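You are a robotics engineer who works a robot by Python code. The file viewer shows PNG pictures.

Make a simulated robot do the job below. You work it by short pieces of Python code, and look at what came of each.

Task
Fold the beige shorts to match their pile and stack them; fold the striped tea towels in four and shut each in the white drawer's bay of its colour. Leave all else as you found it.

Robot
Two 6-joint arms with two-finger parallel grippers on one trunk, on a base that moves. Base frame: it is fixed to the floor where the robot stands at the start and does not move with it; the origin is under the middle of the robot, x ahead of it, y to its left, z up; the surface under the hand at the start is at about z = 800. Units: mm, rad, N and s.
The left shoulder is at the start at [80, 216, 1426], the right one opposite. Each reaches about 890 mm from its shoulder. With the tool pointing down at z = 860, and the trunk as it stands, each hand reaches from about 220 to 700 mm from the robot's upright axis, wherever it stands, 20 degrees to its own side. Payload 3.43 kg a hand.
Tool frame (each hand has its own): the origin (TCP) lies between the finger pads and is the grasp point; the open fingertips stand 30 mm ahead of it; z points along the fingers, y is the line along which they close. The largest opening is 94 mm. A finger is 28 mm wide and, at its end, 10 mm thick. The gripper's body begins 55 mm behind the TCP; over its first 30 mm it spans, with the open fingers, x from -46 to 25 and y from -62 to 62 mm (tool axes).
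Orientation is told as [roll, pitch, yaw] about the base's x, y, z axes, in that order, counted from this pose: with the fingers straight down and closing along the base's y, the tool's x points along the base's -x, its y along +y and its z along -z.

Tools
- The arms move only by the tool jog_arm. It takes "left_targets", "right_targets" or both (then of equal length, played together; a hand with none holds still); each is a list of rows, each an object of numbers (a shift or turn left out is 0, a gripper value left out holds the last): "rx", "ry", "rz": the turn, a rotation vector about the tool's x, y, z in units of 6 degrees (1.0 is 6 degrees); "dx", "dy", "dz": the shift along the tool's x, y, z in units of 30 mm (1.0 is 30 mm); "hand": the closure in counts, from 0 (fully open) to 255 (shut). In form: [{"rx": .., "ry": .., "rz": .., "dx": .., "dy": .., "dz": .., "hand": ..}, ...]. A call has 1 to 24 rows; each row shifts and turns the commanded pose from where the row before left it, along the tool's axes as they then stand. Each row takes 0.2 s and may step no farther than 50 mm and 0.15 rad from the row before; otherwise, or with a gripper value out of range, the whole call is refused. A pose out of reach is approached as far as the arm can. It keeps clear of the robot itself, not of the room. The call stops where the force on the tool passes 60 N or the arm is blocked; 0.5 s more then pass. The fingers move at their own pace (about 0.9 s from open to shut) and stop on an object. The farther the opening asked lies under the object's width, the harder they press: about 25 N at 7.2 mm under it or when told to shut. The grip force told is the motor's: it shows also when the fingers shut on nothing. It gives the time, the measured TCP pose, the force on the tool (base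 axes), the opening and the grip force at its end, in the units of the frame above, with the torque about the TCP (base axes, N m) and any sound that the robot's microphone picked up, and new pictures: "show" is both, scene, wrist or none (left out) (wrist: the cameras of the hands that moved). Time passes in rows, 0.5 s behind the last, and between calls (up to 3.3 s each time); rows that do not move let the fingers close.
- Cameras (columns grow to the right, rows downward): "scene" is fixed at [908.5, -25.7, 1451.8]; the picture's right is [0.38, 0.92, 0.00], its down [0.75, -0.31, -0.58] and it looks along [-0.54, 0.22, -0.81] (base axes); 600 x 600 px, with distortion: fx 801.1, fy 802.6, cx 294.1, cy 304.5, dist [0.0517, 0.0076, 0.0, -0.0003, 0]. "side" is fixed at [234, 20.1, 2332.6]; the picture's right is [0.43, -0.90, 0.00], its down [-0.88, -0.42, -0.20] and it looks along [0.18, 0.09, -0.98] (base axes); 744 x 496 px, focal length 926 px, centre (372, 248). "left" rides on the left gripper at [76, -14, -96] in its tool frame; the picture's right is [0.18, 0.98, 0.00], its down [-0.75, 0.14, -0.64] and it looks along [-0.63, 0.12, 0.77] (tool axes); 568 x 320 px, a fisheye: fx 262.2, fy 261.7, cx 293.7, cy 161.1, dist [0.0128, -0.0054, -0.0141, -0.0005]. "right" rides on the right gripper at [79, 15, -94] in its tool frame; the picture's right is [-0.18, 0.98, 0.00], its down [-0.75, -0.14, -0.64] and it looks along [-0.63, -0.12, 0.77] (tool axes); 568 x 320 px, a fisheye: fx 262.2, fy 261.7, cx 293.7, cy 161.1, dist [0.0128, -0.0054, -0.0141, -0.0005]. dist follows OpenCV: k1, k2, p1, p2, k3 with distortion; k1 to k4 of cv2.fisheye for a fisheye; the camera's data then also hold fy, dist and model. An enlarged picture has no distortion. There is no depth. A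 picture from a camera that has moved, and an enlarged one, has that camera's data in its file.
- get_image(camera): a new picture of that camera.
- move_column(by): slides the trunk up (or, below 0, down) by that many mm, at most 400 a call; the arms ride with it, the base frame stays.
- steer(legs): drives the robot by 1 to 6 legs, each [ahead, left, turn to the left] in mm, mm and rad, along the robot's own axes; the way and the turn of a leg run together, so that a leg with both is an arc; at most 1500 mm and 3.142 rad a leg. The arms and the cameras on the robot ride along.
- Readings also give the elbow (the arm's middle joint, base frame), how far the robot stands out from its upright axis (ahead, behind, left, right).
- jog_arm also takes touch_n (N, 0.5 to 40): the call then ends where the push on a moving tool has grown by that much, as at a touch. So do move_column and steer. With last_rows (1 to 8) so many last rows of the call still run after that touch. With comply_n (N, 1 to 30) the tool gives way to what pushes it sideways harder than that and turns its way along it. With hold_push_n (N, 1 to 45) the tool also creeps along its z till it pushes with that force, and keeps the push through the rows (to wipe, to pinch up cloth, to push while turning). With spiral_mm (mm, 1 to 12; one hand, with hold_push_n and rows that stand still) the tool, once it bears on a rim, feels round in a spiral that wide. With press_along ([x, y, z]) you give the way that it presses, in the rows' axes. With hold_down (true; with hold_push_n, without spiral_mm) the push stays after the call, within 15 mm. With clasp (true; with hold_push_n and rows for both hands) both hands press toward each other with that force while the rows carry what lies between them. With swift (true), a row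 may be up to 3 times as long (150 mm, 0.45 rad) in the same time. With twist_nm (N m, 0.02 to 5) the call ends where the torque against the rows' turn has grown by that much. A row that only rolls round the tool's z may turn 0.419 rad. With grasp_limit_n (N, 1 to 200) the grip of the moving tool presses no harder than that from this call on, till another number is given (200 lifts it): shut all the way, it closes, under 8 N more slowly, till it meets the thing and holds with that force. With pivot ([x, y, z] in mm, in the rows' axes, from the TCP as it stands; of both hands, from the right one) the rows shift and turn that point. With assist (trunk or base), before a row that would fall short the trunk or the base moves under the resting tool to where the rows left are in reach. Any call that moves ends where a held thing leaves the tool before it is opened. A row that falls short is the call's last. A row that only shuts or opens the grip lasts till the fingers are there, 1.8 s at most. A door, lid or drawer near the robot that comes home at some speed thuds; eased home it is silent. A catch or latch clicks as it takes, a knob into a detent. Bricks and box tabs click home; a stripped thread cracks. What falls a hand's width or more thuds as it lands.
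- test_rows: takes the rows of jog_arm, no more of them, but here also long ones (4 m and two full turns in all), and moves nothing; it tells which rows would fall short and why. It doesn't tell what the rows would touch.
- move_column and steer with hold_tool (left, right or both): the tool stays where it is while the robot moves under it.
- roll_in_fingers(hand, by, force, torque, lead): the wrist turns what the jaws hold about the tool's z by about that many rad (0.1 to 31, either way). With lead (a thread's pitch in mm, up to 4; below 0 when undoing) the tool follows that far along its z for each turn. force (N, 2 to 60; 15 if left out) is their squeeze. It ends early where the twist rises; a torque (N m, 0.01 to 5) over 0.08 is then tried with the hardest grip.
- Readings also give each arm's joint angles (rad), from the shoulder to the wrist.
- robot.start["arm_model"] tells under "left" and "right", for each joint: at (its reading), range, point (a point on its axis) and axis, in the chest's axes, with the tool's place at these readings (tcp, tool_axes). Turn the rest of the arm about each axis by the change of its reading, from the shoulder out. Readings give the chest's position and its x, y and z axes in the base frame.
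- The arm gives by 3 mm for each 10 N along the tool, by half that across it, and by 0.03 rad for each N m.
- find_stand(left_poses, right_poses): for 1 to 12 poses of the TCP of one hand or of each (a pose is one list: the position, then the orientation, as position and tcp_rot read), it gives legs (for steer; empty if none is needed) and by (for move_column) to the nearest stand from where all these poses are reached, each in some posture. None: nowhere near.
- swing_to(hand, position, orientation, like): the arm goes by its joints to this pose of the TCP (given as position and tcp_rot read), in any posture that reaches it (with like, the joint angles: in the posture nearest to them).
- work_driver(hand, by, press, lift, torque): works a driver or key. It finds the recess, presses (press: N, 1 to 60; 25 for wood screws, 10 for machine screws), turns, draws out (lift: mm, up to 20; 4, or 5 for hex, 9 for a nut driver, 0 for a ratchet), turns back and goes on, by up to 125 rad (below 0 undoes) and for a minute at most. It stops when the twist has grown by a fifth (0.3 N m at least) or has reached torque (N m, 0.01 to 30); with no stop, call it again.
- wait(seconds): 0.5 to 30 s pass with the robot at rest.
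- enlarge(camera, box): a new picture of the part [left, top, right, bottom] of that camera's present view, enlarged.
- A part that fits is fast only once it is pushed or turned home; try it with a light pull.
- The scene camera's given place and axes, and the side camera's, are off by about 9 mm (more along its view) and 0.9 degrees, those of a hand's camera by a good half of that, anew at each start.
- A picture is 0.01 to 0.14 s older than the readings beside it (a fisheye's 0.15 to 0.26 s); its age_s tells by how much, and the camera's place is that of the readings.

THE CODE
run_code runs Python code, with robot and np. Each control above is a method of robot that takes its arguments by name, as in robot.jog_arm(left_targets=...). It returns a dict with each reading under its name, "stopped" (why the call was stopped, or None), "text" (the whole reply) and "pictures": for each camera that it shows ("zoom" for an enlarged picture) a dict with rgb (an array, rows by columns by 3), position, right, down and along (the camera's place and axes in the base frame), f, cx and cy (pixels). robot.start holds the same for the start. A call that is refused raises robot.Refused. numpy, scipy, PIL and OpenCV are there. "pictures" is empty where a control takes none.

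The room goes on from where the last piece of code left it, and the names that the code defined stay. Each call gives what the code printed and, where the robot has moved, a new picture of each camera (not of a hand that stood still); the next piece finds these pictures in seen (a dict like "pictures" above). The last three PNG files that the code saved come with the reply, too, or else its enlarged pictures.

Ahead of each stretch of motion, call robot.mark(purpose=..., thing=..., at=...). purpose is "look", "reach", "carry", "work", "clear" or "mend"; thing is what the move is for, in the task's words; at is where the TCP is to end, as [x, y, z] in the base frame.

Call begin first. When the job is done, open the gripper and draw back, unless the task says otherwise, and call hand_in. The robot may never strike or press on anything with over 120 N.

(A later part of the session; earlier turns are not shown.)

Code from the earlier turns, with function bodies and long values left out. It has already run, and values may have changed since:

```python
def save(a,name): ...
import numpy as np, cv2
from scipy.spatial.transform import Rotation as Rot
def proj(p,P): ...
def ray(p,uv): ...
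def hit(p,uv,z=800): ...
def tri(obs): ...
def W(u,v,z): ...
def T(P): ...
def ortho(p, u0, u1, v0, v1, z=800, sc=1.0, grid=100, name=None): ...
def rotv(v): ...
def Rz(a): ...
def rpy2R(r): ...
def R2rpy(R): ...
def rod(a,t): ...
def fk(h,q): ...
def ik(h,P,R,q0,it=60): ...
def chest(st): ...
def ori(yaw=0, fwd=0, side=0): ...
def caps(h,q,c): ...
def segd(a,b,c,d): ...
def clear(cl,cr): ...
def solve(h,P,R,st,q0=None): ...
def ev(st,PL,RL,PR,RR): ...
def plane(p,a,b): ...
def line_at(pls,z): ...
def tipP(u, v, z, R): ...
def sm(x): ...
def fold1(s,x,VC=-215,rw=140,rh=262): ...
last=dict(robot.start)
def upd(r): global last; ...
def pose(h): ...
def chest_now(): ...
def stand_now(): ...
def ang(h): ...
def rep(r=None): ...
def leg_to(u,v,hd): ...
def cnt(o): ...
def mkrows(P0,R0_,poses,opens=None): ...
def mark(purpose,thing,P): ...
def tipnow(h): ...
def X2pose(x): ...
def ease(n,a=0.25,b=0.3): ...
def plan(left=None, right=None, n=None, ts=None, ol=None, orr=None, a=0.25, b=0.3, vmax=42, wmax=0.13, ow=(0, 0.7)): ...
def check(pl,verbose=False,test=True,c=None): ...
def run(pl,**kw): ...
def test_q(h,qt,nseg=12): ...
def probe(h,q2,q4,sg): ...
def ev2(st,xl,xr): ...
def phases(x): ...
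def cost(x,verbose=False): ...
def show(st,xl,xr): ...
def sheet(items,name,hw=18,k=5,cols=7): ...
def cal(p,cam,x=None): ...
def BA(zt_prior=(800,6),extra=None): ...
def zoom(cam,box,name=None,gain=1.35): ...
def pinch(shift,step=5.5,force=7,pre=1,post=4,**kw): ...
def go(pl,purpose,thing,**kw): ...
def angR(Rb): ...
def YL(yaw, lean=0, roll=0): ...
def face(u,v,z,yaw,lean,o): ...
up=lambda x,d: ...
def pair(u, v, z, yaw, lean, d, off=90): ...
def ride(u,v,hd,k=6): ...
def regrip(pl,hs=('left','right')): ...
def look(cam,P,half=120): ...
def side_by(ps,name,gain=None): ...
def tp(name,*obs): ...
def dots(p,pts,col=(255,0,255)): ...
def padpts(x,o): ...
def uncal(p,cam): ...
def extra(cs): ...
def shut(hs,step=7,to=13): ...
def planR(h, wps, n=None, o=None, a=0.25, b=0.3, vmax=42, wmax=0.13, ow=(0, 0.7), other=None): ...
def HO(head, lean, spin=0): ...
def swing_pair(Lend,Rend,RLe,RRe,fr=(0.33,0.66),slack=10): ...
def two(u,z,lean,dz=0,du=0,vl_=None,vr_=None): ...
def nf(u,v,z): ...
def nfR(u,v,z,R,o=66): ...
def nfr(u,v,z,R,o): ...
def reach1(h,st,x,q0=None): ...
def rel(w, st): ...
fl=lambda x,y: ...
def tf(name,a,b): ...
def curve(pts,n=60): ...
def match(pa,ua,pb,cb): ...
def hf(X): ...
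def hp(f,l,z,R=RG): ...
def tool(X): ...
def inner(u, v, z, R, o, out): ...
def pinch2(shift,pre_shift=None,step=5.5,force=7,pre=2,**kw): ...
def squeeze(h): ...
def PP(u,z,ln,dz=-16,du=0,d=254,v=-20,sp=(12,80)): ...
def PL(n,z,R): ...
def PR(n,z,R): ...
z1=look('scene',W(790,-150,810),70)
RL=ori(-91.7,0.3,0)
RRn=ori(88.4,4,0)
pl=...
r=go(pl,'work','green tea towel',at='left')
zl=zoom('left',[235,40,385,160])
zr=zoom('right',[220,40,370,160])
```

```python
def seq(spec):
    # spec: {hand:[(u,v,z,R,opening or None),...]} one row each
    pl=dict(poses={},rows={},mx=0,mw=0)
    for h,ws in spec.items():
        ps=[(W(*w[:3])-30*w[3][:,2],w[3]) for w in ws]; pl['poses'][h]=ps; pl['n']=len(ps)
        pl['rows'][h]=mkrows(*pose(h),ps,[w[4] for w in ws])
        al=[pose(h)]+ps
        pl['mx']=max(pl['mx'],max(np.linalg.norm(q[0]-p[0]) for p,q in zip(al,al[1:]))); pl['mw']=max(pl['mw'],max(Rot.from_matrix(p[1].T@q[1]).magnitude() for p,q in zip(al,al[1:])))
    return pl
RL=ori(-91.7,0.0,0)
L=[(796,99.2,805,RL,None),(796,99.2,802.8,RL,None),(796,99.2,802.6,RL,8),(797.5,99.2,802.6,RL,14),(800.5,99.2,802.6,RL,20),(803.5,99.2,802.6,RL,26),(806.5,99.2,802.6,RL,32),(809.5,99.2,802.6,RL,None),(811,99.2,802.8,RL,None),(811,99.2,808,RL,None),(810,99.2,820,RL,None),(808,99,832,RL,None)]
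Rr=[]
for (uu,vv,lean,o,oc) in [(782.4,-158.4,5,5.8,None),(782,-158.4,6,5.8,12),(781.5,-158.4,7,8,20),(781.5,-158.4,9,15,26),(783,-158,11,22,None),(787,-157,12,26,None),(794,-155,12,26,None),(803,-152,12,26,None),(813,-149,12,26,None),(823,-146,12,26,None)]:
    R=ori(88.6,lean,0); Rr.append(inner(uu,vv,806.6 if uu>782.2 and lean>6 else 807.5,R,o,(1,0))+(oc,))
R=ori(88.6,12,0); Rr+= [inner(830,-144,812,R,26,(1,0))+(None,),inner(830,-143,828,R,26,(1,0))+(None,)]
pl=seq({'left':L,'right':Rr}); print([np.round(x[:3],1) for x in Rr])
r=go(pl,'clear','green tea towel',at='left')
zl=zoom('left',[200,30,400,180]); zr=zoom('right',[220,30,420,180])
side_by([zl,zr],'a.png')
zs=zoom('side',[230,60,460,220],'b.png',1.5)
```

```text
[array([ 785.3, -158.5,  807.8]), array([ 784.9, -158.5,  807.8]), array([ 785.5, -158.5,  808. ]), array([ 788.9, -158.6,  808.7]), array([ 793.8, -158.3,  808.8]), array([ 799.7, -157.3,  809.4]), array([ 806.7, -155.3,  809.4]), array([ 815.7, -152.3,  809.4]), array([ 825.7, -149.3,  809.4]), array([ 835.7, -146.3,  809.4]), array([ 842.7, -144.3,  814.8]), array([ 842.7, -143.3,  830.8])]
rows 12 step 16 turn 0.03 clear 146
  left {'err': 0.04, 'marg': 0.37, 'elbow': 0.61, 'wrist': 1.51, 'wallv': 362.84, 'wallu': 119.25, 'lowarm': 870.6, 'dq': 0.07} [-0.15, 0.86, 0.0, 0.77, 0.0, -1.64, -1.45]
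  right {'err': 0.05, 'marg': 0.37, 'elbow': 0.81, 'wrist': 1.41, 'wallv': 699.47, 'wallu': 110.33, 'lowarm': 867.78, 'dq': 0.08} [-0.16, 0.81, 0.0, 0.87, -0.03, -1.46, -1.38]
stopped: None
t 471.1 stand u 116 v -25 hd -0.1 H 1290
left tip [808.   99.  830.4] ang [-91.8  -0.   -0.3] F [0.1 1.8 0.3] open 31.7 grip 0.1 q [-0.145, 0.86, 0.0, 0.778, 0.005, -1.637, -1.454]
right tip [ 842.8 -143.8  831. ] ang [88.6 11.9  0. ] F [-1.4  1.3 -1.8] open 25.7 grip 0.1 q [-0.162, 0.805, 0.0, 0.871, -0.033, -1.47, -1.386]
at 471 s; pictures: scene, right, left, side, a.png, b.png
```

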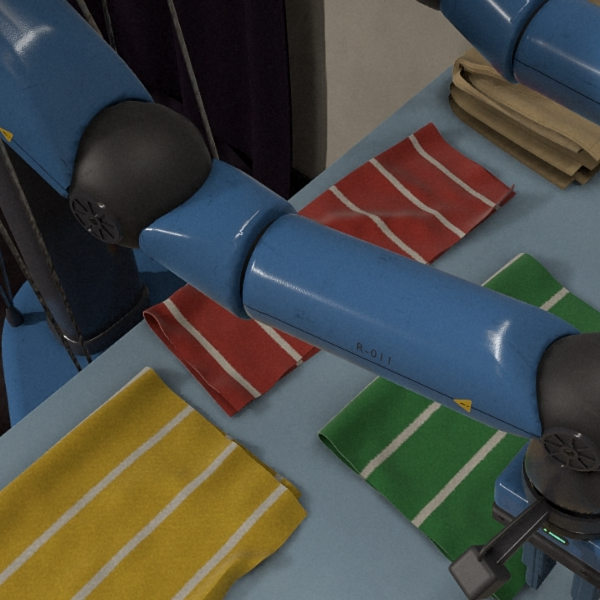

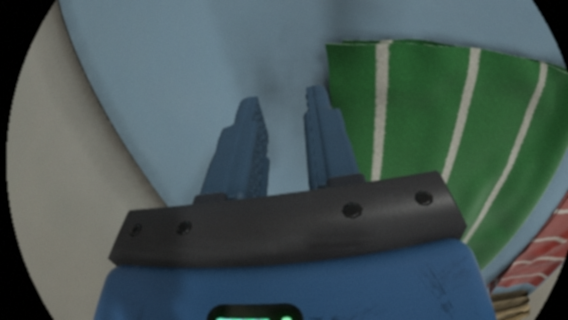

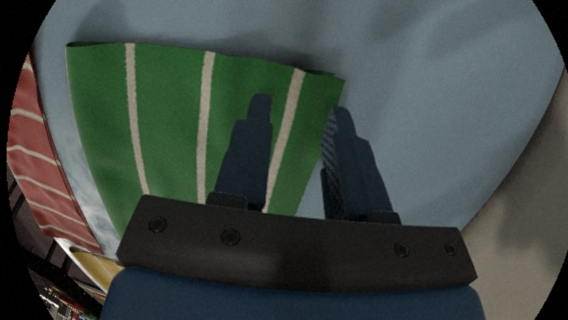

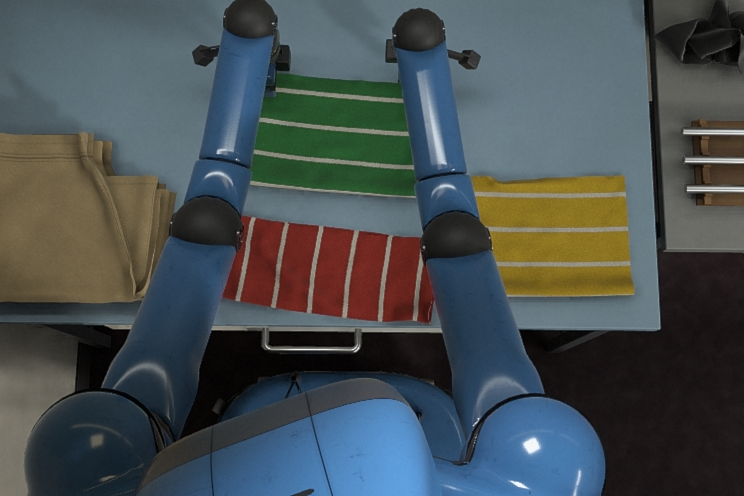

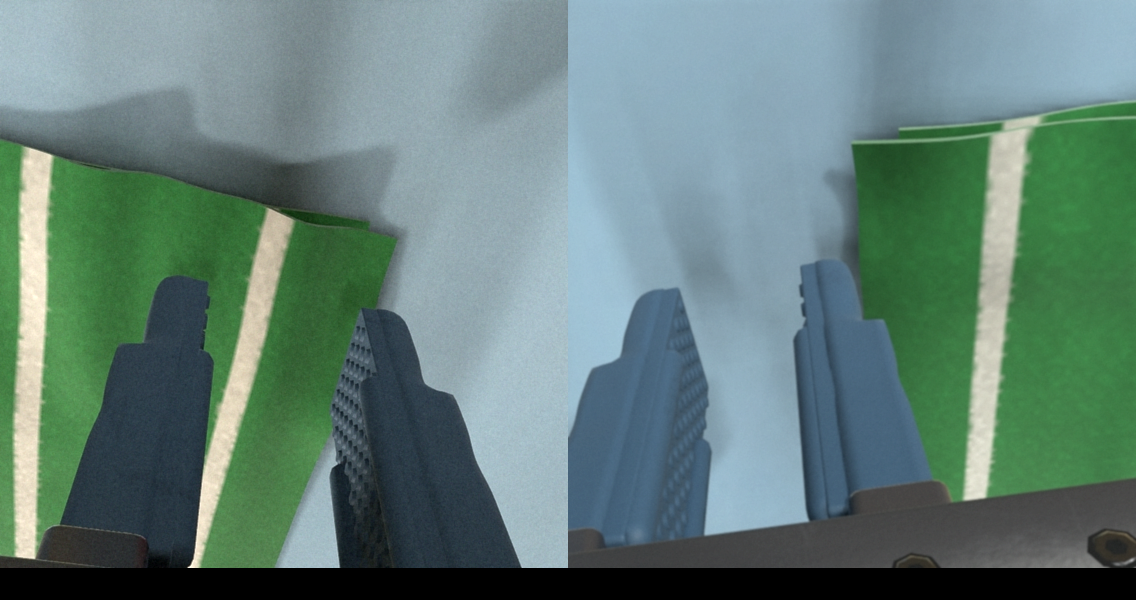

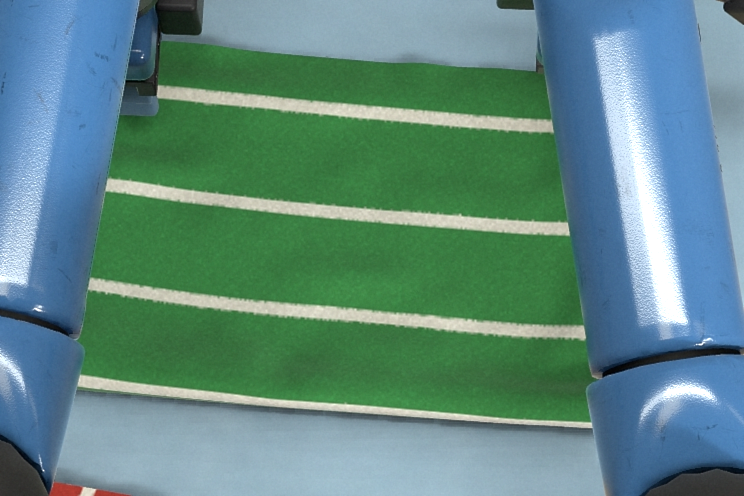

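```python
hz=zoom('side',[245,310,380,375],'a.png',1.6)
for st in [(-150,-130,0,1290),(-150,-130,0,1220),(-150,-180,0,1290),(-150,-180,10,1290)]:
  for lean in (30,45):
    q=None; out=[]
    for uu in (375,275,175,75):
        q,e,m,low=reach1('left',st,(uu,24,718,ori(-90,lean,0)),q); out.append((round(e,1),round(float(m),2),np.round(q,1).tolist()))
    print(st,lean,out)
print(last.get('text','')[-900:])
```

```text
(-150, -130, 0, 1290) 30 [(np.float64(0.0), 0.83, [-0.2, -0.1, 0.0, 1.7, -0.1, -1.2, -1.4]), (np.float64(0.0), 0.59, [-0.3, -0.3, 0.0, 2.0, -0.1, -1.1, -1.3]), (np.float64(0.0), 0.43, [-0.4, -0.6, 0.0, 2.1, -0.3, -1.1, -1.1]), (np.float64(0.0), 0.34, [-1.1, -0.8, 0.0, 2.2, -0.5, -1.2, -0.3])]
(-150, -130, 0, 1290) 45 [(np.float64(0.0), 0.83, [-0.2, -0.2, 0.0, 1.7, -0.2, -0.8, -1.3]), (np.float64(0.0), 0.63, [-0.3, -0.4, 0.0, 1.9, -0.3, -0.8, -1.1]), (np.float64(0.0), 0.46, [-0.7, -0.7, 0.0, 2.0, -0.6, -0.8, -0.6]), (np.float64(0.0), -0.03, [-1.9, -0.8, 0.0, 2.1, -0.7, -1.6, 0.4])]
(-150, -130, 0, 1220) 30 [(np.float64(0.0), 0.63, [-0.2, -0.0, 0.0, 1.9, -0.1, -1.4, -1.4]), (np.float64(0.0), 0.38, [-0.3, -0.3, 0.0, 2.2, -0.1, -1.4, -1.3]), (np.float64(0.0), 0.21, [-0.4, -0.6, 0.0, 2.4, -0.2, -1.3, -1.1]), (np.float64(0.0), 0.13, [-1.1, -0.9, 0.0, 2.4, -0.5, -1.4, -0.4])]
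(-150, -130, 0, 1220) 45 [(np.float64(0.0), 0.6, [-0.2, -0.2, 0.0, 2.0, -0.2, -1.0, -1.3]), (np.float64(0.0), 0.4, [-0.3, -0.5, 0.0, 2.2, -0.3, -1.0, -1.2]), (np.float64(0.0), 0.28, [-0.7, -0.7, 0.0, 2.3, -0.6, -1.0, -0.7]), (np.float64(0.0), -0.03, [-1.9, -0.8, 0.0, 2.3, -0.7, -1.7, 0.3])]
(-150, -180, 0, 1290) 30 [(np.float64(0.0), 0.81, [-0.0, -0.1, 0.0, 1.8, -0.0, -1.1, -1.5]), (np.float64(0.0), 0.57, [-0.1, -0.4, 0.0, 2.0, -0.0, -1.1, -1.5]), (np.float64(0.0), 0.41, [-0.1, -0.6, 0.0, 2.2, -0.1, -1.0, -1.5]), (np.float64(0.0), 0.23, [-0.4, -0.9, 0.0, 2.2, -0.3, -0.8, -1.0])]
(-150, -180, 0, 1290) 45 [(np.float64(0.0), 0.81, [-0.0, -0.2, 0.0, 1.8, -0.0, -0.8, -1.5]), (np.float64(0.0), 0.61, [-0.1, -0.5, 0.0, 2.0, -0.1, -0.7, -1.5]), (np.float64(0.0), 0.41, [-0.1, -0.7, 0.0, 2.1, -0.2, -0.5, -1.3]), (np.float64(0.0), 0.14, [0.5, -1.0, 0.0, 2.1, 0.8, -0.5, -2.7])]
(-150, -180, 10, 1290) 30 [(np.float64(0.0), 0.87, [-0.2, 0.0, 0.0, 1.6, -0.0, -1.1, -1.5]), (np.float64(0.0), 0.66, [-0.3, -0.2, 0.0, 1.9, -0.0, -1.1, -1.5]), (np.float64(0.0), 0.47, [-0.3, -0.5, 0.0, 2.1, -0.1, -1.1, -1.4]), (np.float64(0.0), 0.34, [-0.5, -0.8, 0.0, 2.2, -0.2, -0.9, -1.2])]
(-150, -180, 10, 1290) 45 [(np.float64(0.0), 0.91, [-0.2, -0.1, 0.0, 1.7, -0.1, -0.8, -1.5]), (np.float64(0.0), 0.68, [-0.3, -0.4, 0.0, 1.9, -0.1, -0.7, -1.4]), (np.float64(0.0), 0.51, [-0.4, -0.6, 0.0, 2.0, -0.2, -0.6, -1.3]), (np.float64(0.0), 0.27, [-1.1, -0.9, 0.0, 2.1, -0.8, -0.8, -0.2])]
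168]
left_contact_force: [-0.7, 1.7, 0.3]
left_moment: [-0.31, -0.23, -0.02]
left_opening: 31.7
left_grip_force: 0.1
left_joint angles: [-0.145, 0.86, 0.0, 0.778, 0.005, -1.637, -1.454]
left_elbow: [385.0, 340.0, 1081.0]
right_position: [819.6, 221.1, 860.4]
right_tcp_rot: [-0.208, -0.005, 1.981]
right_contact_force: [-1.8, 0.6, -1.8]
right_moment: [-0.08, -0.35, -0.13]
right_opening: 25.7
right_grip_force: 0.1
right_joint angles: [-0.162, 0.805, 0.0, 0.871, -0.033, -1.47, -1.386]
right_elbow: [516.0, 24.0, 1065.0]
left joints allow a turn about the tool's z of: [1.571, -4.363]
right joints allow a turn about the tool's z of: [4.363, -1.571]
trunk travel left (down, up): [-621.0, 219.0]
robot x, y, heading: [119.2, 22.6, 0.429]
stands out: [760.0, 410.0, 370.0, 350.0]
chest position: [116.0, 26.0, 1289.8]
chest axes: [[0.9081, 0.4187, -0.0002], [-0.4187, 0.9081, 0.0], [0.0002, 0.0, 1.0]]
at 471 s; pictures: a.png
```

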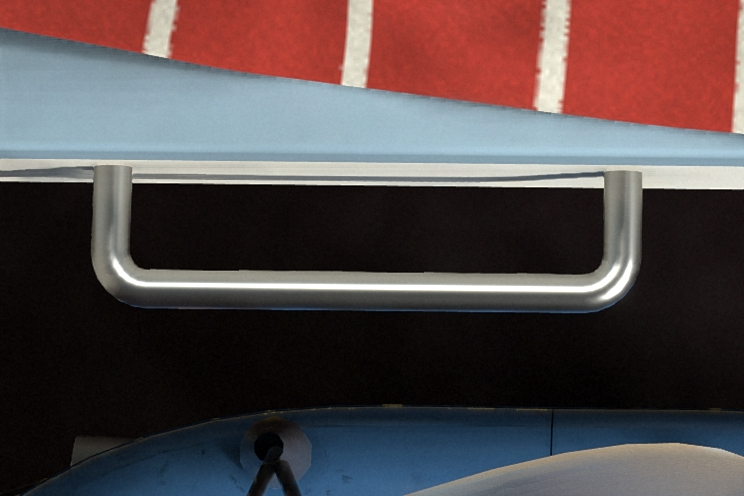

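```python
zl=zoom('left',[0,160,160,320]); zr=zoom('right',[420,170,568,320])
side_by([zl,zr],'a.png',gain=1.8)
for p in (zl,zr):
    for uv in [(100,300),(200,450),(300,520),(450,450)]:
        d=ray(p,uv); print(uv,np.round(T(d[1] if isinstance(d,tuple) else d)*100))
lg=ride(-150,-180,0,4); print(lg)
```

```text
(100, 300) [-67. -74.  -6.]
(200, 450) [-42. -90.  13.]
(300, 520) [-21. -96.  21.]
(450, 450) [  7. -99.  15.]
(100, 300) [ -5. 100.  -3.]
(200, 450) [-20.  97.  12.]
(300, 520) [-31.  94.  14.]
(450, 450) [-50.  87.   3.]
[ 50. -64.  -0.] [741.  61. 831.] 401 189 [ 776. -182.  831.] 739 176
[ -17. -103.   -0.] [675.  22. 831.] 440 256 [ 710. -221.  831.] 777 243
[ -83. -141.   -0.] [608. -16. 831.] 479 322 [ 643. -259.  831.] 815 309
[-150. -180.    0.] [542. -55. 831.] 517 389 [ 577. -297.  831.] 854 376
[-266.0550732254422, -155.06935388607647, 0.0016906890003220987]
at 471 s; pictures: a.png
```

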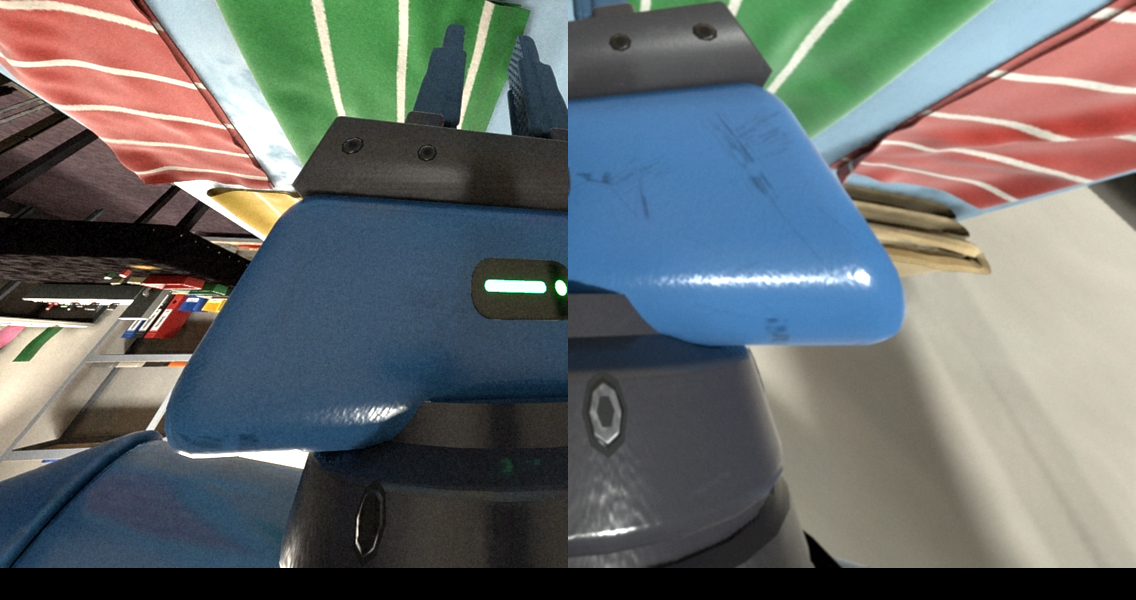

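```python
mark('reach','white drawer',W(362,24,745))
r=upd(robot.steer(legs=[lg])); rep(r)
```

```text
stopped: None
t 473.6 stand u -151 v -179 hd -0.0 H 1290
left tip [541.3 -52.9 831.9] ang [-91.7   0.1  -0.3] F [-0.9  0.9 -0.1] open 31.7 grip 0.1 q [-0.143, 0.86, 0.0, 0.78, 0.007, -1.639, -1.456]
right tip [ 576.4 -296.1  831.4] ang [88.7 11.9  0.1] F [-0.8 -1.3  1.2] open 25.7 grip 0.0 q [-0.162, 0.805, 0.0, 0.869, -0.033, -1.468, -1.386]
at 474 s; pictures: scene, right, left, side
```

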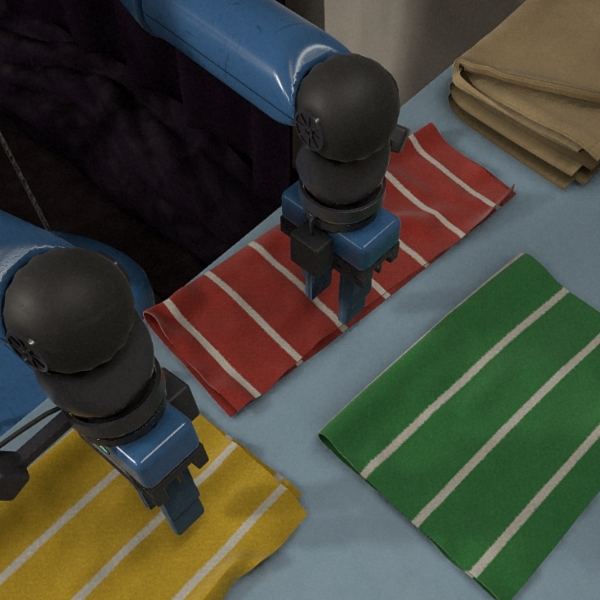

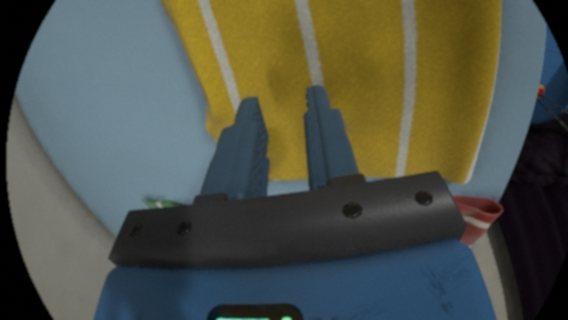

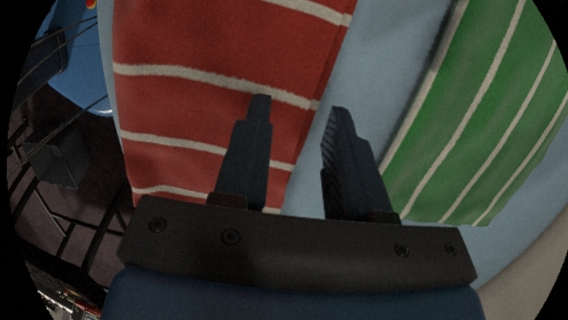

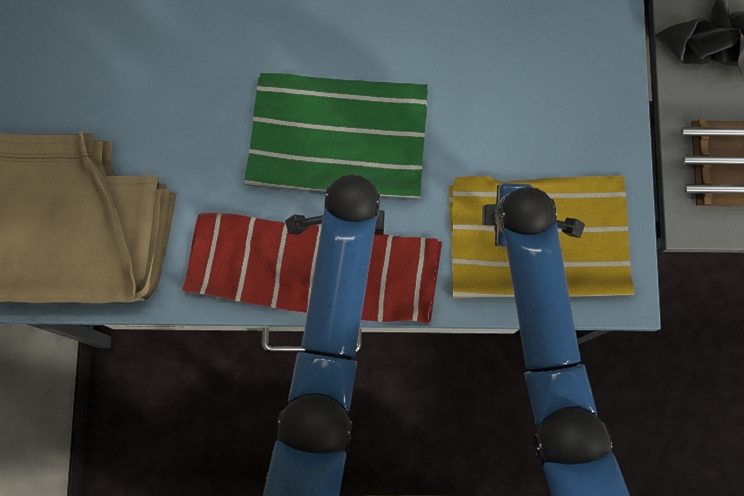

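```python
FL1=zoom('left',[0,40,150,320],'a.png',2.6); print(FL1['rgb'].shape)
SC0=cal(robot.get_image(camera='side')['pictures']['side'],'side')
FL1b=zoom('left',[10,120,130,240],'b.png',2.8)
```

```text
(568, 568, 3)
at 474 s; pictures: a.png, b.png
```

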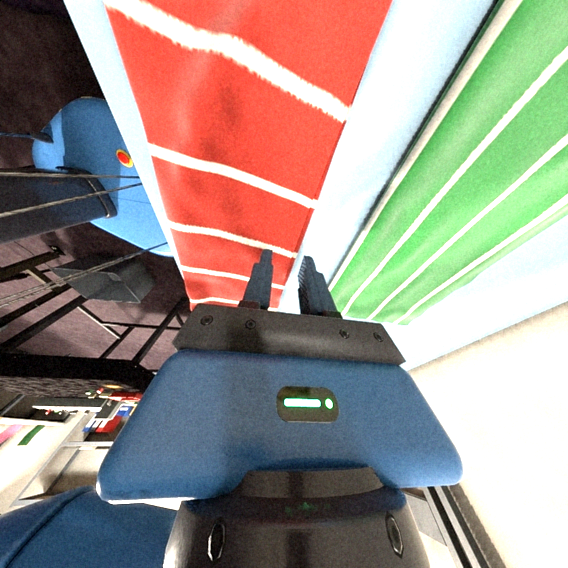

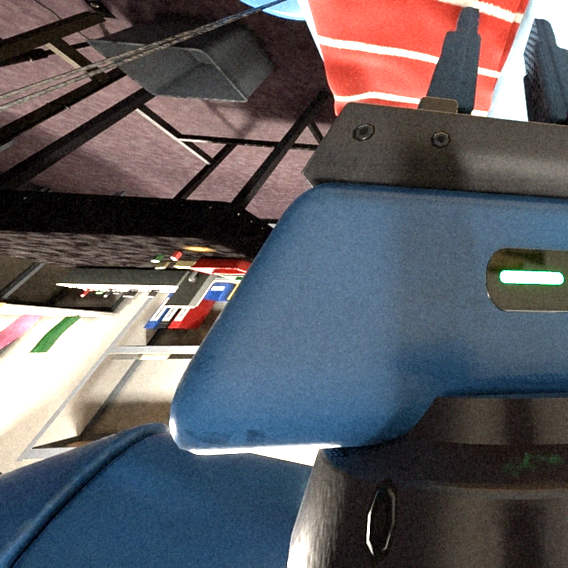

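```python
for nm,uv in [('bin bottom',(270,65)),('bin bottom2',(245,22)),('bin b3',(150,22)),('desk foot',(325,92)),('desk foot2',(140,100)),('foot3',(185,140)),('foot4',(100,15))]:
    print(nm,T(hit(FL1b,uv,0)))
for nm,uv in [('bin rim',(245,100)),('bin rim2',(195,45)),('rim3',(95,42)),('rim4',(150,92))]:
    print(nm,T(hit(FL1b,uv,300)))
for nm,uv in [('desk edge',(240,205)),('desk edge2',(10,195))]:
    print(nm,T(hit(FL1b,uv,720)))
```

```text
bin bottom [-557.3 -942.2    0. ]
bin bottom2 [-549.2 -681.5    0. ]
bin b3 [-982.1 -749.     0. ]
desk foot [ -334.9 -1115.7     0. ]
desk foot2 [-1470.8 -1363.7    -0. ]
foot3 [-1505.7 -1805.7     0. ]
foot4 [-1176.6  -743.5     0. ]
bin rim [-410.  -860.9  300. ]
bin rim2 [-427.5 -583.1  300. ]
rim3 [-752.6 -621.5  300. ]
rim4 [-763.7 -867.7  300. ]
desk edge [ -46.1 -747.4  720. ]
desk edge2 [-571.7 -765.3  720. ]
at 474 s; pictures: none, as the robot has not moved
```

```python
RH=ori(-90,30,0)
pl=planR('left',[(440,-15,845,ori(-91,14,0)),(352,16,835,ori(-90,26,0)),(335,24,778,RH)])
print([T(P+30*R[:,2]).round(0) for P,R in pl['poses']['left']])
r=go(pl,'reach','white drawer')
hl=zoom('left',[200,0,420,200],'a.png',1.6)
```

```text
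[array([532., -49., 834.]), array([508., -40., 839.]), array([478., -29., 843.]), array([447., -18., 845.]), array([414.,  -6., 844.]), array([378.,   6., 841.]), array([353.,  15., 836.]), array([341.,  21., 816.]), array([336.,  24., 789.]), array([335.,  24., 778.])]
rows 10 step 40 turn 0.08 clear 151
  left {'err': 0.03, 'marg': 0.2, 'elbow': 0.92, 'wrist': 1.34, 'wallv': 475.0, 'wallu': 400.79, 'lowarm': 814.03, 'dq': 0.27} [-0.05, -0.17, 0.0, 2.03, -0.02, -1.34, -1.53]
stopped: None
t 476.7 stand u -150 v -178 hd 0.0 H 1290
left tip [336.1  23.9 777.1] ang [-90.2  29.7   0. ] F [-1.7  0.8  0.7] open 31.7 grip 0.2 q [-0.049, -0.171, 0.0, 2.032, -0.024, -1.342, -1.525]
right tip [ 577.3 -295.3  830.6] ang [88.7 11.9  0. ] F [-1.9 -0.3 -1.3] open 25.7 grip 0.0 q [-0.162, 0.805, 0.0, 0.869, -0.033, -1.468, -1.386]
at 477 s; pictures: scene, left, side, a.png
```

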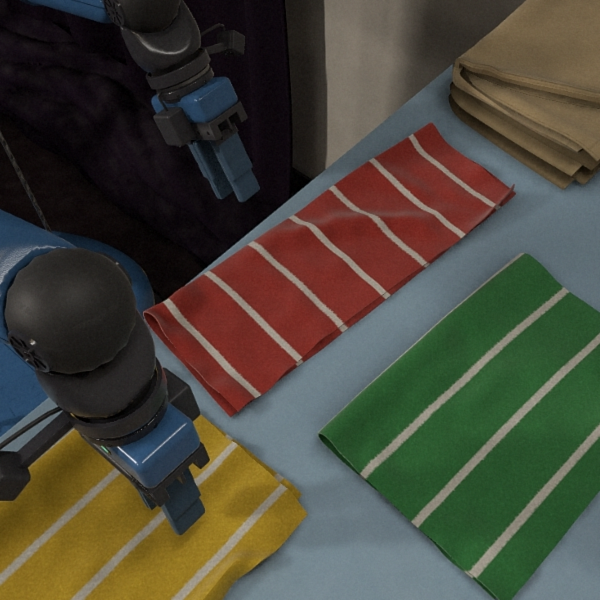

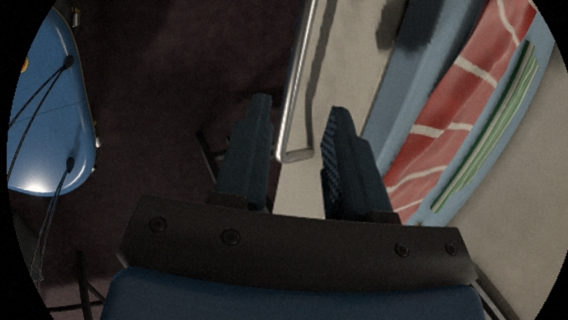

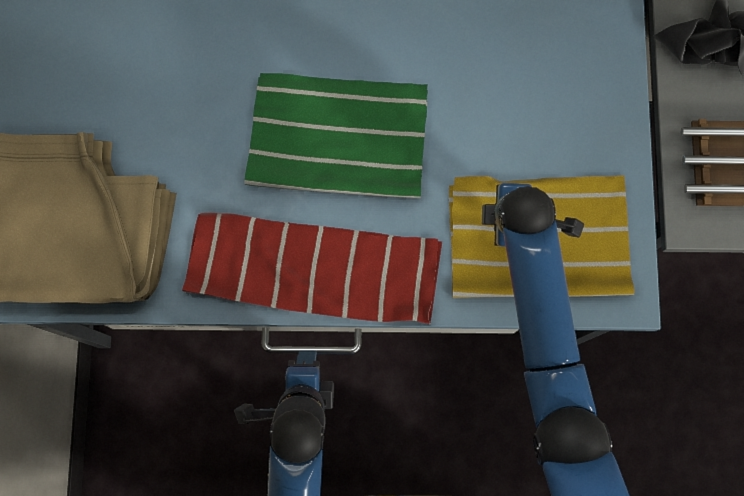

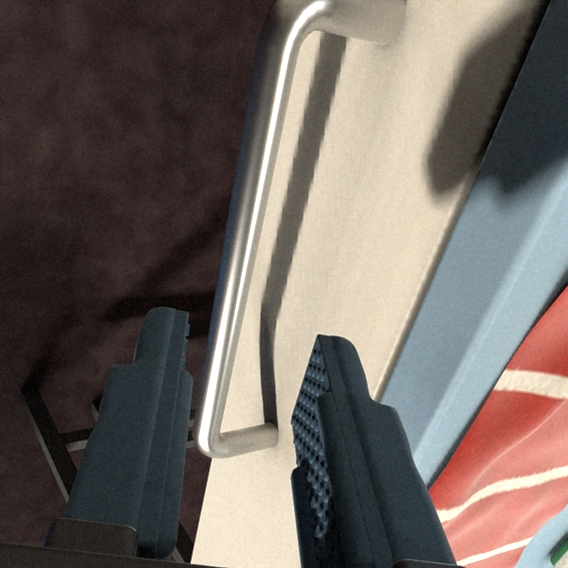

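```python
a=tp('right foot',(hl,(276,434)),(hz,(623,172)))
b=tp('left foot',(hl,(398,18)),(hz,(113,166)))
a2=tp('right bend',(hl,(213,446)),(hz,(614,284)))
b2=tp('left bend',(hl,(293,20)),(hz,(121,280)))
for z in (715,720,725,730): print(z,T(hit(hz,(370,290),z)),T(hit(hl,(245,230),z)))
FL2=zoom('left',[0,120,240,320],'b.png',2.6)
```

```text
right foot [402.6 -58.2 721.6] [1.6, 1.6]
left foot [401.  100.7 725.1] [0.5, 0.5]
right bend [367.5 -56.1 722.2] [1.5, 1.5]
left bend [365.3  96.  725. ] [0.5, 0.5]
715 [364.1  19.6 715. ] [369.2  36.9 715. ]
720 [363.6  19.3 720. ] [365.9  38.8 720. ]
725 [363.2  19.  725. ] [362.5  40.6 725. ]
730 [362.8  18.7 730. ] [359.1  42.5 730. ]
at 477 s; pictures: b.png
```

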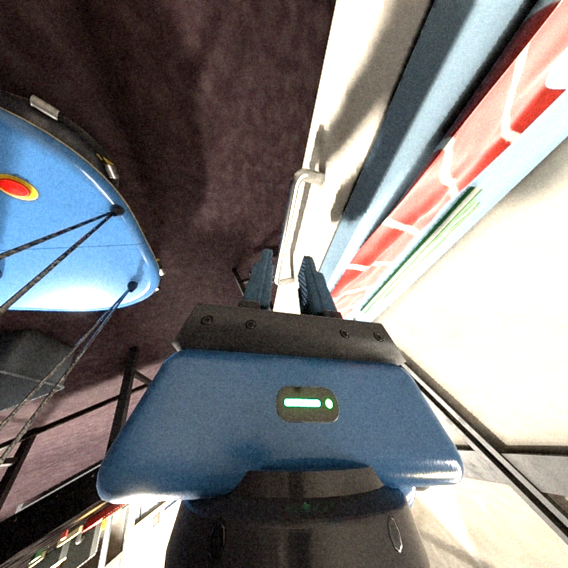

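```python
pl=planR('left',[(352,22,743,RH),(371.2,21,710.2,RH)],n=5,a=0.2,b=0.5)
r=go(pl,'reach','white drawer')
if r and not r['stopped']:
    r=upd(robot.jog_arm(left_targets=[{'hand':255}])); rep(r)
hl=zoom('left',[200,0,420,200],'a.png',1.6)
```

```text
rows 5 step 20 turn 0.00 clear 280
  left {'err': 0.05, 'marg': 0.58, 'elbow': 1.74, 'wrist': 1.13, 'wallv': 475.81, 'wallu': 613.35, 'lowarm': 746.25, 'dq': 0.08} [-0.05, -0.09, 0.0, 1.74, -0.03, -1.13, -1.51]
stopped: None
t 478.0 stand u -149 v -178 hd 0.0 H 1290
left tip [371.4  20.9 710.7] ang [-90.2  29.9  -0.4] F [-0.1  1.5  2.2] open 31.7 grip 0.1 q [-0.049, -0.089, 0.0, 1.742, -0.021, -1.129, -1.52]
right tip [ 577.5 -295.3  830.5] ang [88.7 11.9  0. ] F [-1.9 -0.3 -1.3] open 25.7 grip 0.0 q [-0.162, 0.805, 0.0, 0.869, -0.033, -1.468, -1.386]
stopped: None
t 479.0 stand u -149 v -178 hd 0.0 H 1290
left tip [371.8  20.9 710.6] ang [-89.6  30.    0. ] F [0.5 1.6 2.1] open 11.8 grip 24.9 q [-0.052, -0.089, 0.0, 1.74, -0.028, -1.129, -1.506]
right tip [ 577.4 -295.3  830.6] ang [88.7 11.9  0. ] F [-2.  -0.3 -1.4] open 25.7 grip 0.1 q [-0.162, 0.805, 0.0, 0.869, -0.033, -1.468, -1.386]
at 479 s; pictures: scene, left, side, a.png
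```

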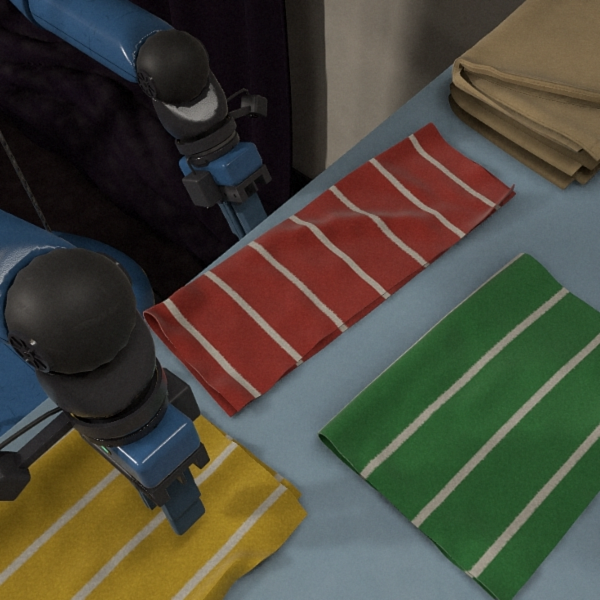

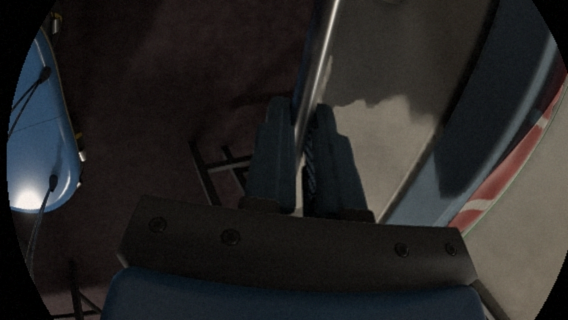

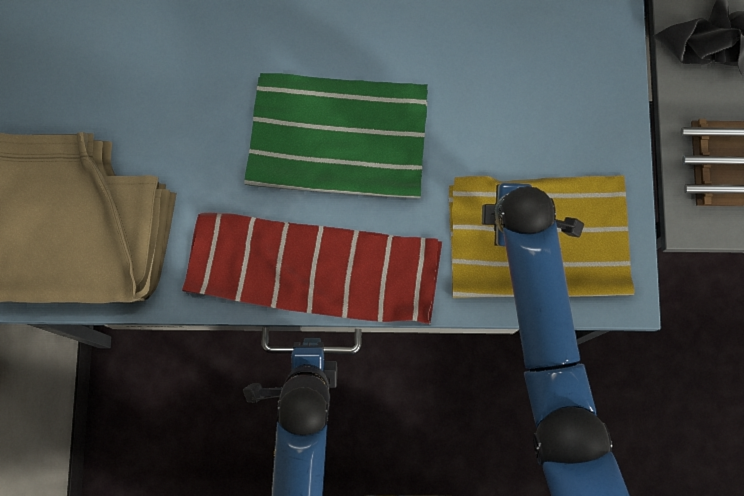

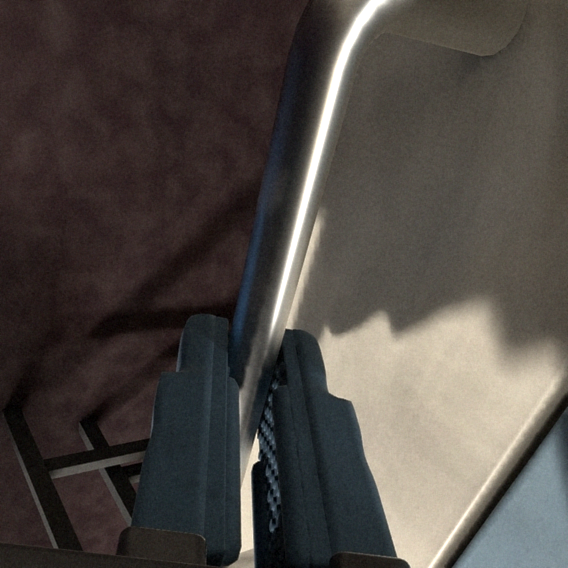

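```python
t0=tipnow('left')
pl=planR('left',[(t0[0]-220,t0[1],t0[2],pose('left')[1])],n=14,a=0.35,b=0.35)
r=go(pl,'work','white drawer',comply_n=8)
if r: print(r['text'][:300]); print({k:v for k,v in r.items() if 'sound' in k})
DZ=zoom('side',[80,300,560,496],'a.png',1.4)
```

```text
rows 14 step 21 turn 0.00 clear 284
  left {'err': 0.02, 'marg': 0.41, 'elbow': 1.75, 'wrist': 0.93, 'wallv': 478.24, 'wallu': 616.03, 'lowarm': 746.65, 'dq': 0.06} [-0.16, -0.7, 0.0, 2.15, -0.1, -0.93, -1.36]
stopped: None
t 482.2 stand u -150 v -178 hd 0.0 H 1290
left tip [151.6  21.  710.8] ang [-89.6  30.7   0.1] F [2.7 0.8 3.5] open 11.8 grip 24.9 q [-0.168, -0.709, 0.0, 2.15, -0.108, -0.915, -1.354]
right tip [ 577.3 -295.3  830.5] ang [88.7 11.9  0. ] F [-2.2  0.  -0.8] open 25.7 grip 0.1 q [-0.162, 0.805, 0.0, 0.869, -0.033, -1.468, -1.386]
time_s: 482.2
left_position: [114.8, 76.3, 736.6]
left_tcp_rot: [0.536, -0.002, -1.131]
left_contact_force: [2.1, 1.8, 3.5]
left_moment: [-0.27, -0.19, -0.53]
left_opening: 11.8
left_grip_force: 24.9
left_joint angles: [-0.168, -0.709, 0.0, 2.15, -0.108, -0.915, -1.354]
left_elbow: [-280.0, -50.0, 9
{}
at 482 s; pictures: scene, left, side, a.png
```

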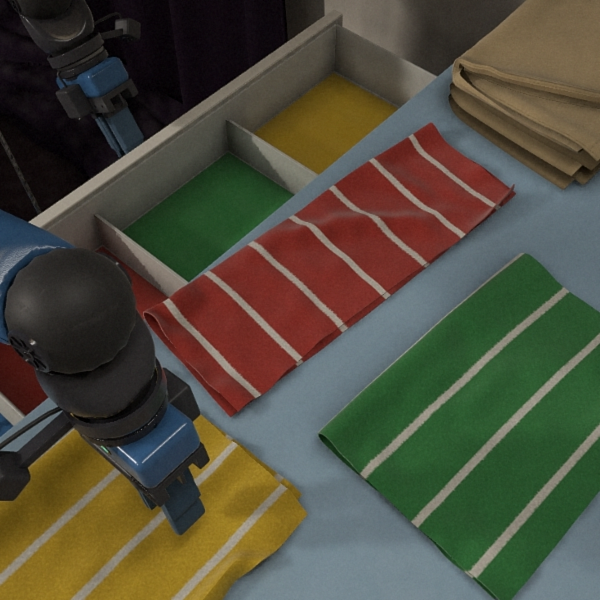

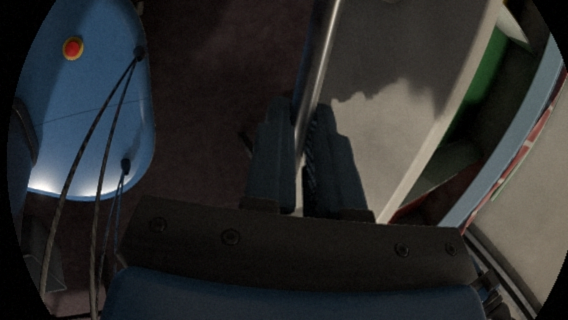

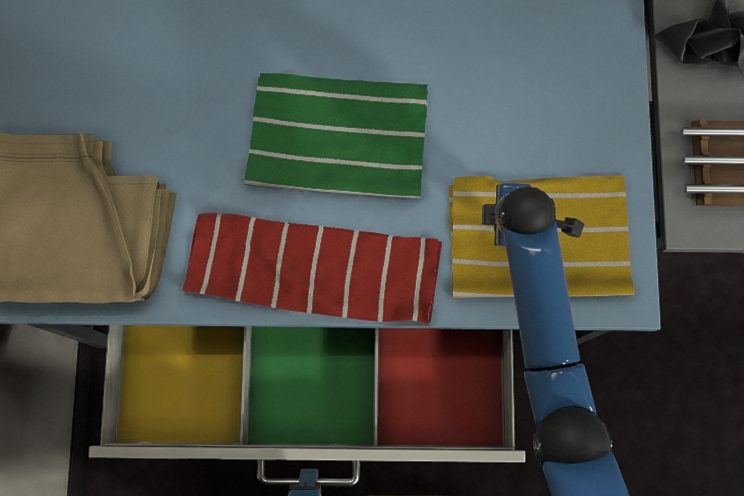

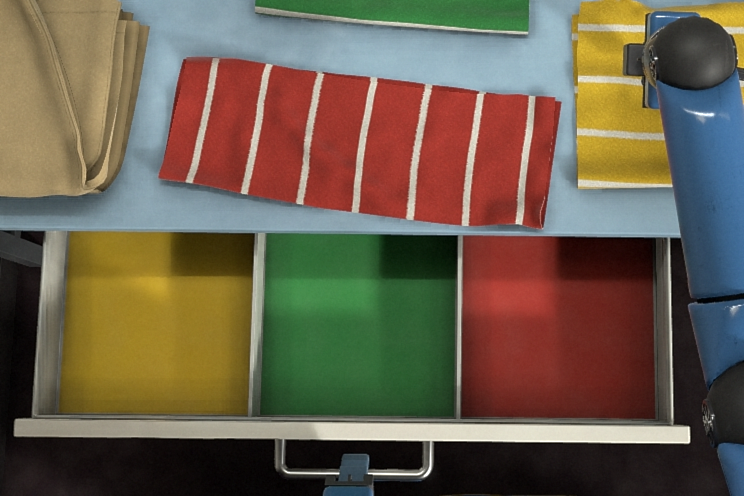

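```python
A1=zoom('scene',[200,0,380,180],'a.png',1.7)
A2=zoom('side',[85,380,265,480],'b.png',1.6)
A3=zoom('scene',[70,100,270,300],'c.png',1.7)
A4=zoom('side',[225,380,405,480],None)
```

```text
at 482 s; pictures: a.png, b.png, c.png
```

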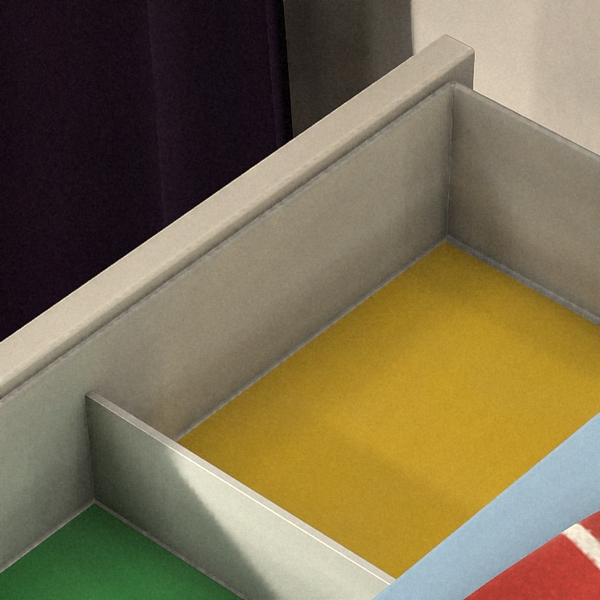

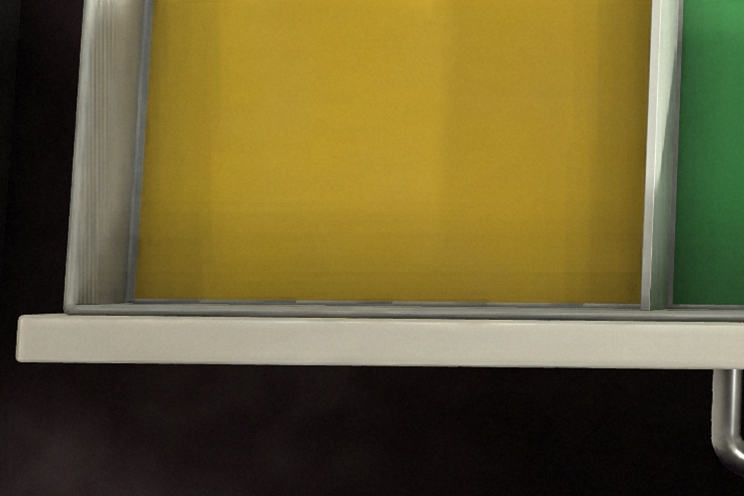

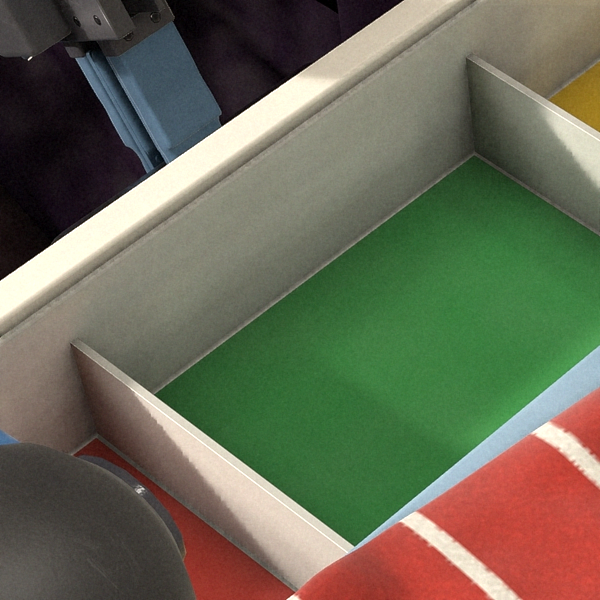

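```python
tp('front top L outer',(A1,(447,35)),(A2,(17,361)))
tp('front top L inner',(A1,(473,50)),(A2,(20,316)))
tp('box top L',(A1,(453,84)),(A2,(70,309)))
tp('floor L',(A1,(447,241)),(A2,(135,298)))
tp('div top',(A1,(90,393)),(A2,(646,309)))
tp('div floor',(A1,(96,502)),(A2,(675,304)))
print('div2 top',T(hit(A3,(76,342),735)),T(hit(DZ,(459,418),735)))
print('R box',T(hit(DZ,(671,424),760)),T(hit(DZ,(668,240),760)),'floor',T(hit(DZ,(655,415),665)), 'front R',T(hit(DZ,(690,443),775)))
print('table edge',T(hit(DZ,(300,233),800)),T(hit(DZ,(600,237),800)))
save(np.clip(ortho(SC0,380,880,-560,260,803,1.4)*1.4,0,255),'a.png')
```

```text
front top L outer [181.6 379.3 759. ] [1.2, 1.2]
front top L inner [198.3 378.2 760.1] [0.2, 0.2]
box top L [201.5 360.6 754. ] [0.6, 0.6]
floor L [205.4 355.7 676.6] [0.9, 0.9]
div top [204.  133.9 735. ] [1.1, 1.1]
div floor [205.7 129.4 680.5] [1.4, 1.4]
div2 top [203.2 -88.9 735. ] [204.2 -92.3 735. ]
R box [ 200.7 -316.9  760. ] [ 396.2 -317.4  760. ] floor [ 209.1 -313.5  665. ] front R [ 181.7 -334.1  775. ]
table edge [394.8  78.6 800. ] [ 394.1 -239.3  800. ]
at 482 s; pictures: a.png
```

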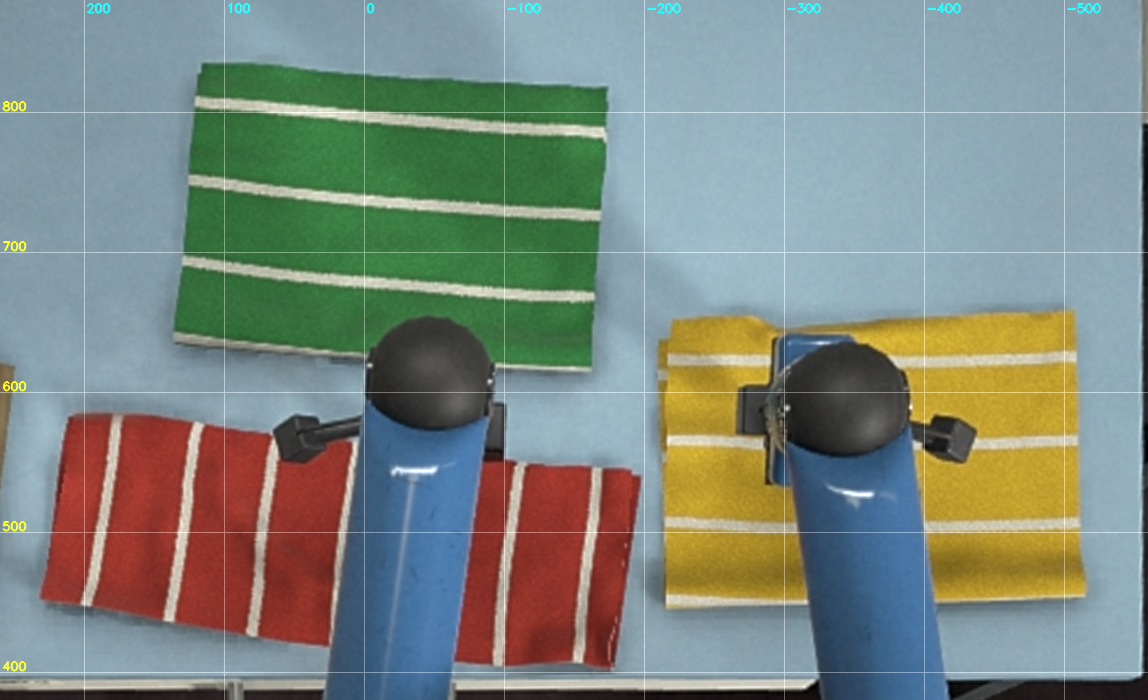

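```python
FL3=zoom('left',[0,20,200,320],'a.png',2.6)
print(FL3['f'],FL2['f'])
sz=zoom('scene',[0,80,160,300],'b.png',2.2)
```

```text
132.4 132.4
at 482 s; pictures: a.png, b.png
```

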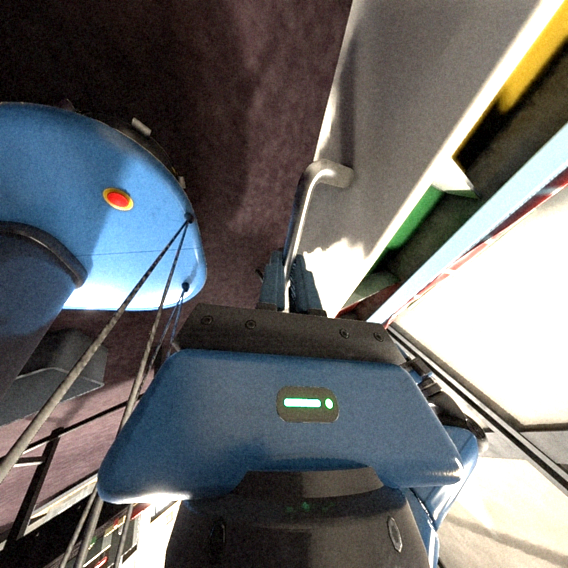

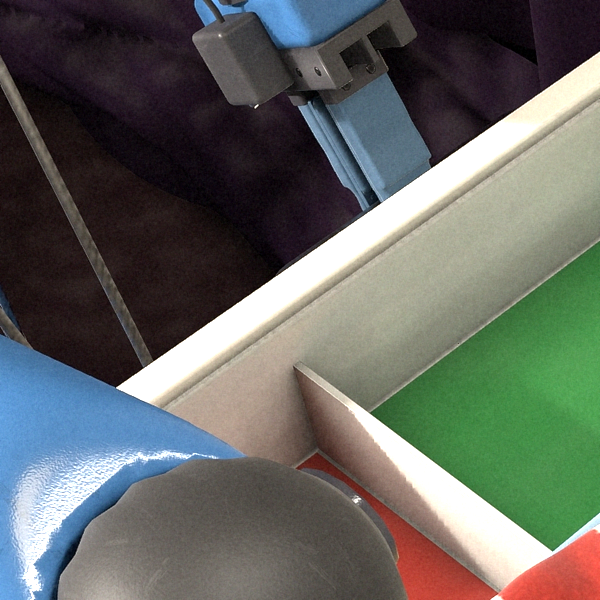

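```python
tp('att L',(FL2,(116,210)),(FL3,(189,217))); tp('att R',(FL2,(133,286)),(FL3,(186,287)))
def plane(p,a,b):
    o=np.asarray(p['position']); da=hit(p,a,0)-o; db=hit(p,b,0)-o
    n=np.cross(da,db); return n/np.linalg.norm(n),o
def rdir(p,uv):
    d=np.asarray(p['along'])+np.asarray(p['right'])*(uv[0]-p['cx'])/p['f']+np.asarray(p['down'])*(uv[1]-p['cy'])/p['f']; return d/np.linalg.norm(d)
def plane(p,a,b):
    n=np.cross(rdir(p,a),rdir(p,b)); return n/np.linalg.norm(n),np.asarray(p['position'])
n1,o1=plane(FL3,(189,217),(100,470)); n2,o2=plane(sz,(148,362),(0,65))
for z in (300,500,670,724,760,900):
    X=np.linalg.solve(np.array([n1,n2,[0,0,1]]),[n1@o1,n2@o2,z]); print(z,T(X))
# bin and desk from two views
for nm,uv in [('bin a',(103,385)),('bin b',(110,333)),('bin c',(50,333)),('bin d',(55,372))]:
    print(nm,T(hit(FL3,uv,300)),T(hit(FL3,uv,0)))
```

```text
att L [ 70.4 -68.8 272. ] [1.2, 1.2]
att R [  -1.4 -346.9  272.8] [0.9, 0.9]
300 [ 64.2 -71.3 300. ]
500 [ 32.4 -73.5 500. ]
670 [  5.3 -75.3 670. ]
724 [ -3.3 -75.9 724. ]
760 [ -9.  -76.3 760. ]
900 [-31.3 -77.8 900. ]
bin a [-440.8 -830.1  300. ] [ -743.7 -1374.9     0. ]
bin b [-269.  -480.4  300. ] [-470.7 -819.1    0. ]
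bin c [-362.6 -410.7  300. ] [-619.4 -708.4    0. ]
bin d [-460.6 -612.9  300. ] [ -775.1 -1029.6     0. ]
at 482 s; pictures: none, as the robot has not moved
```

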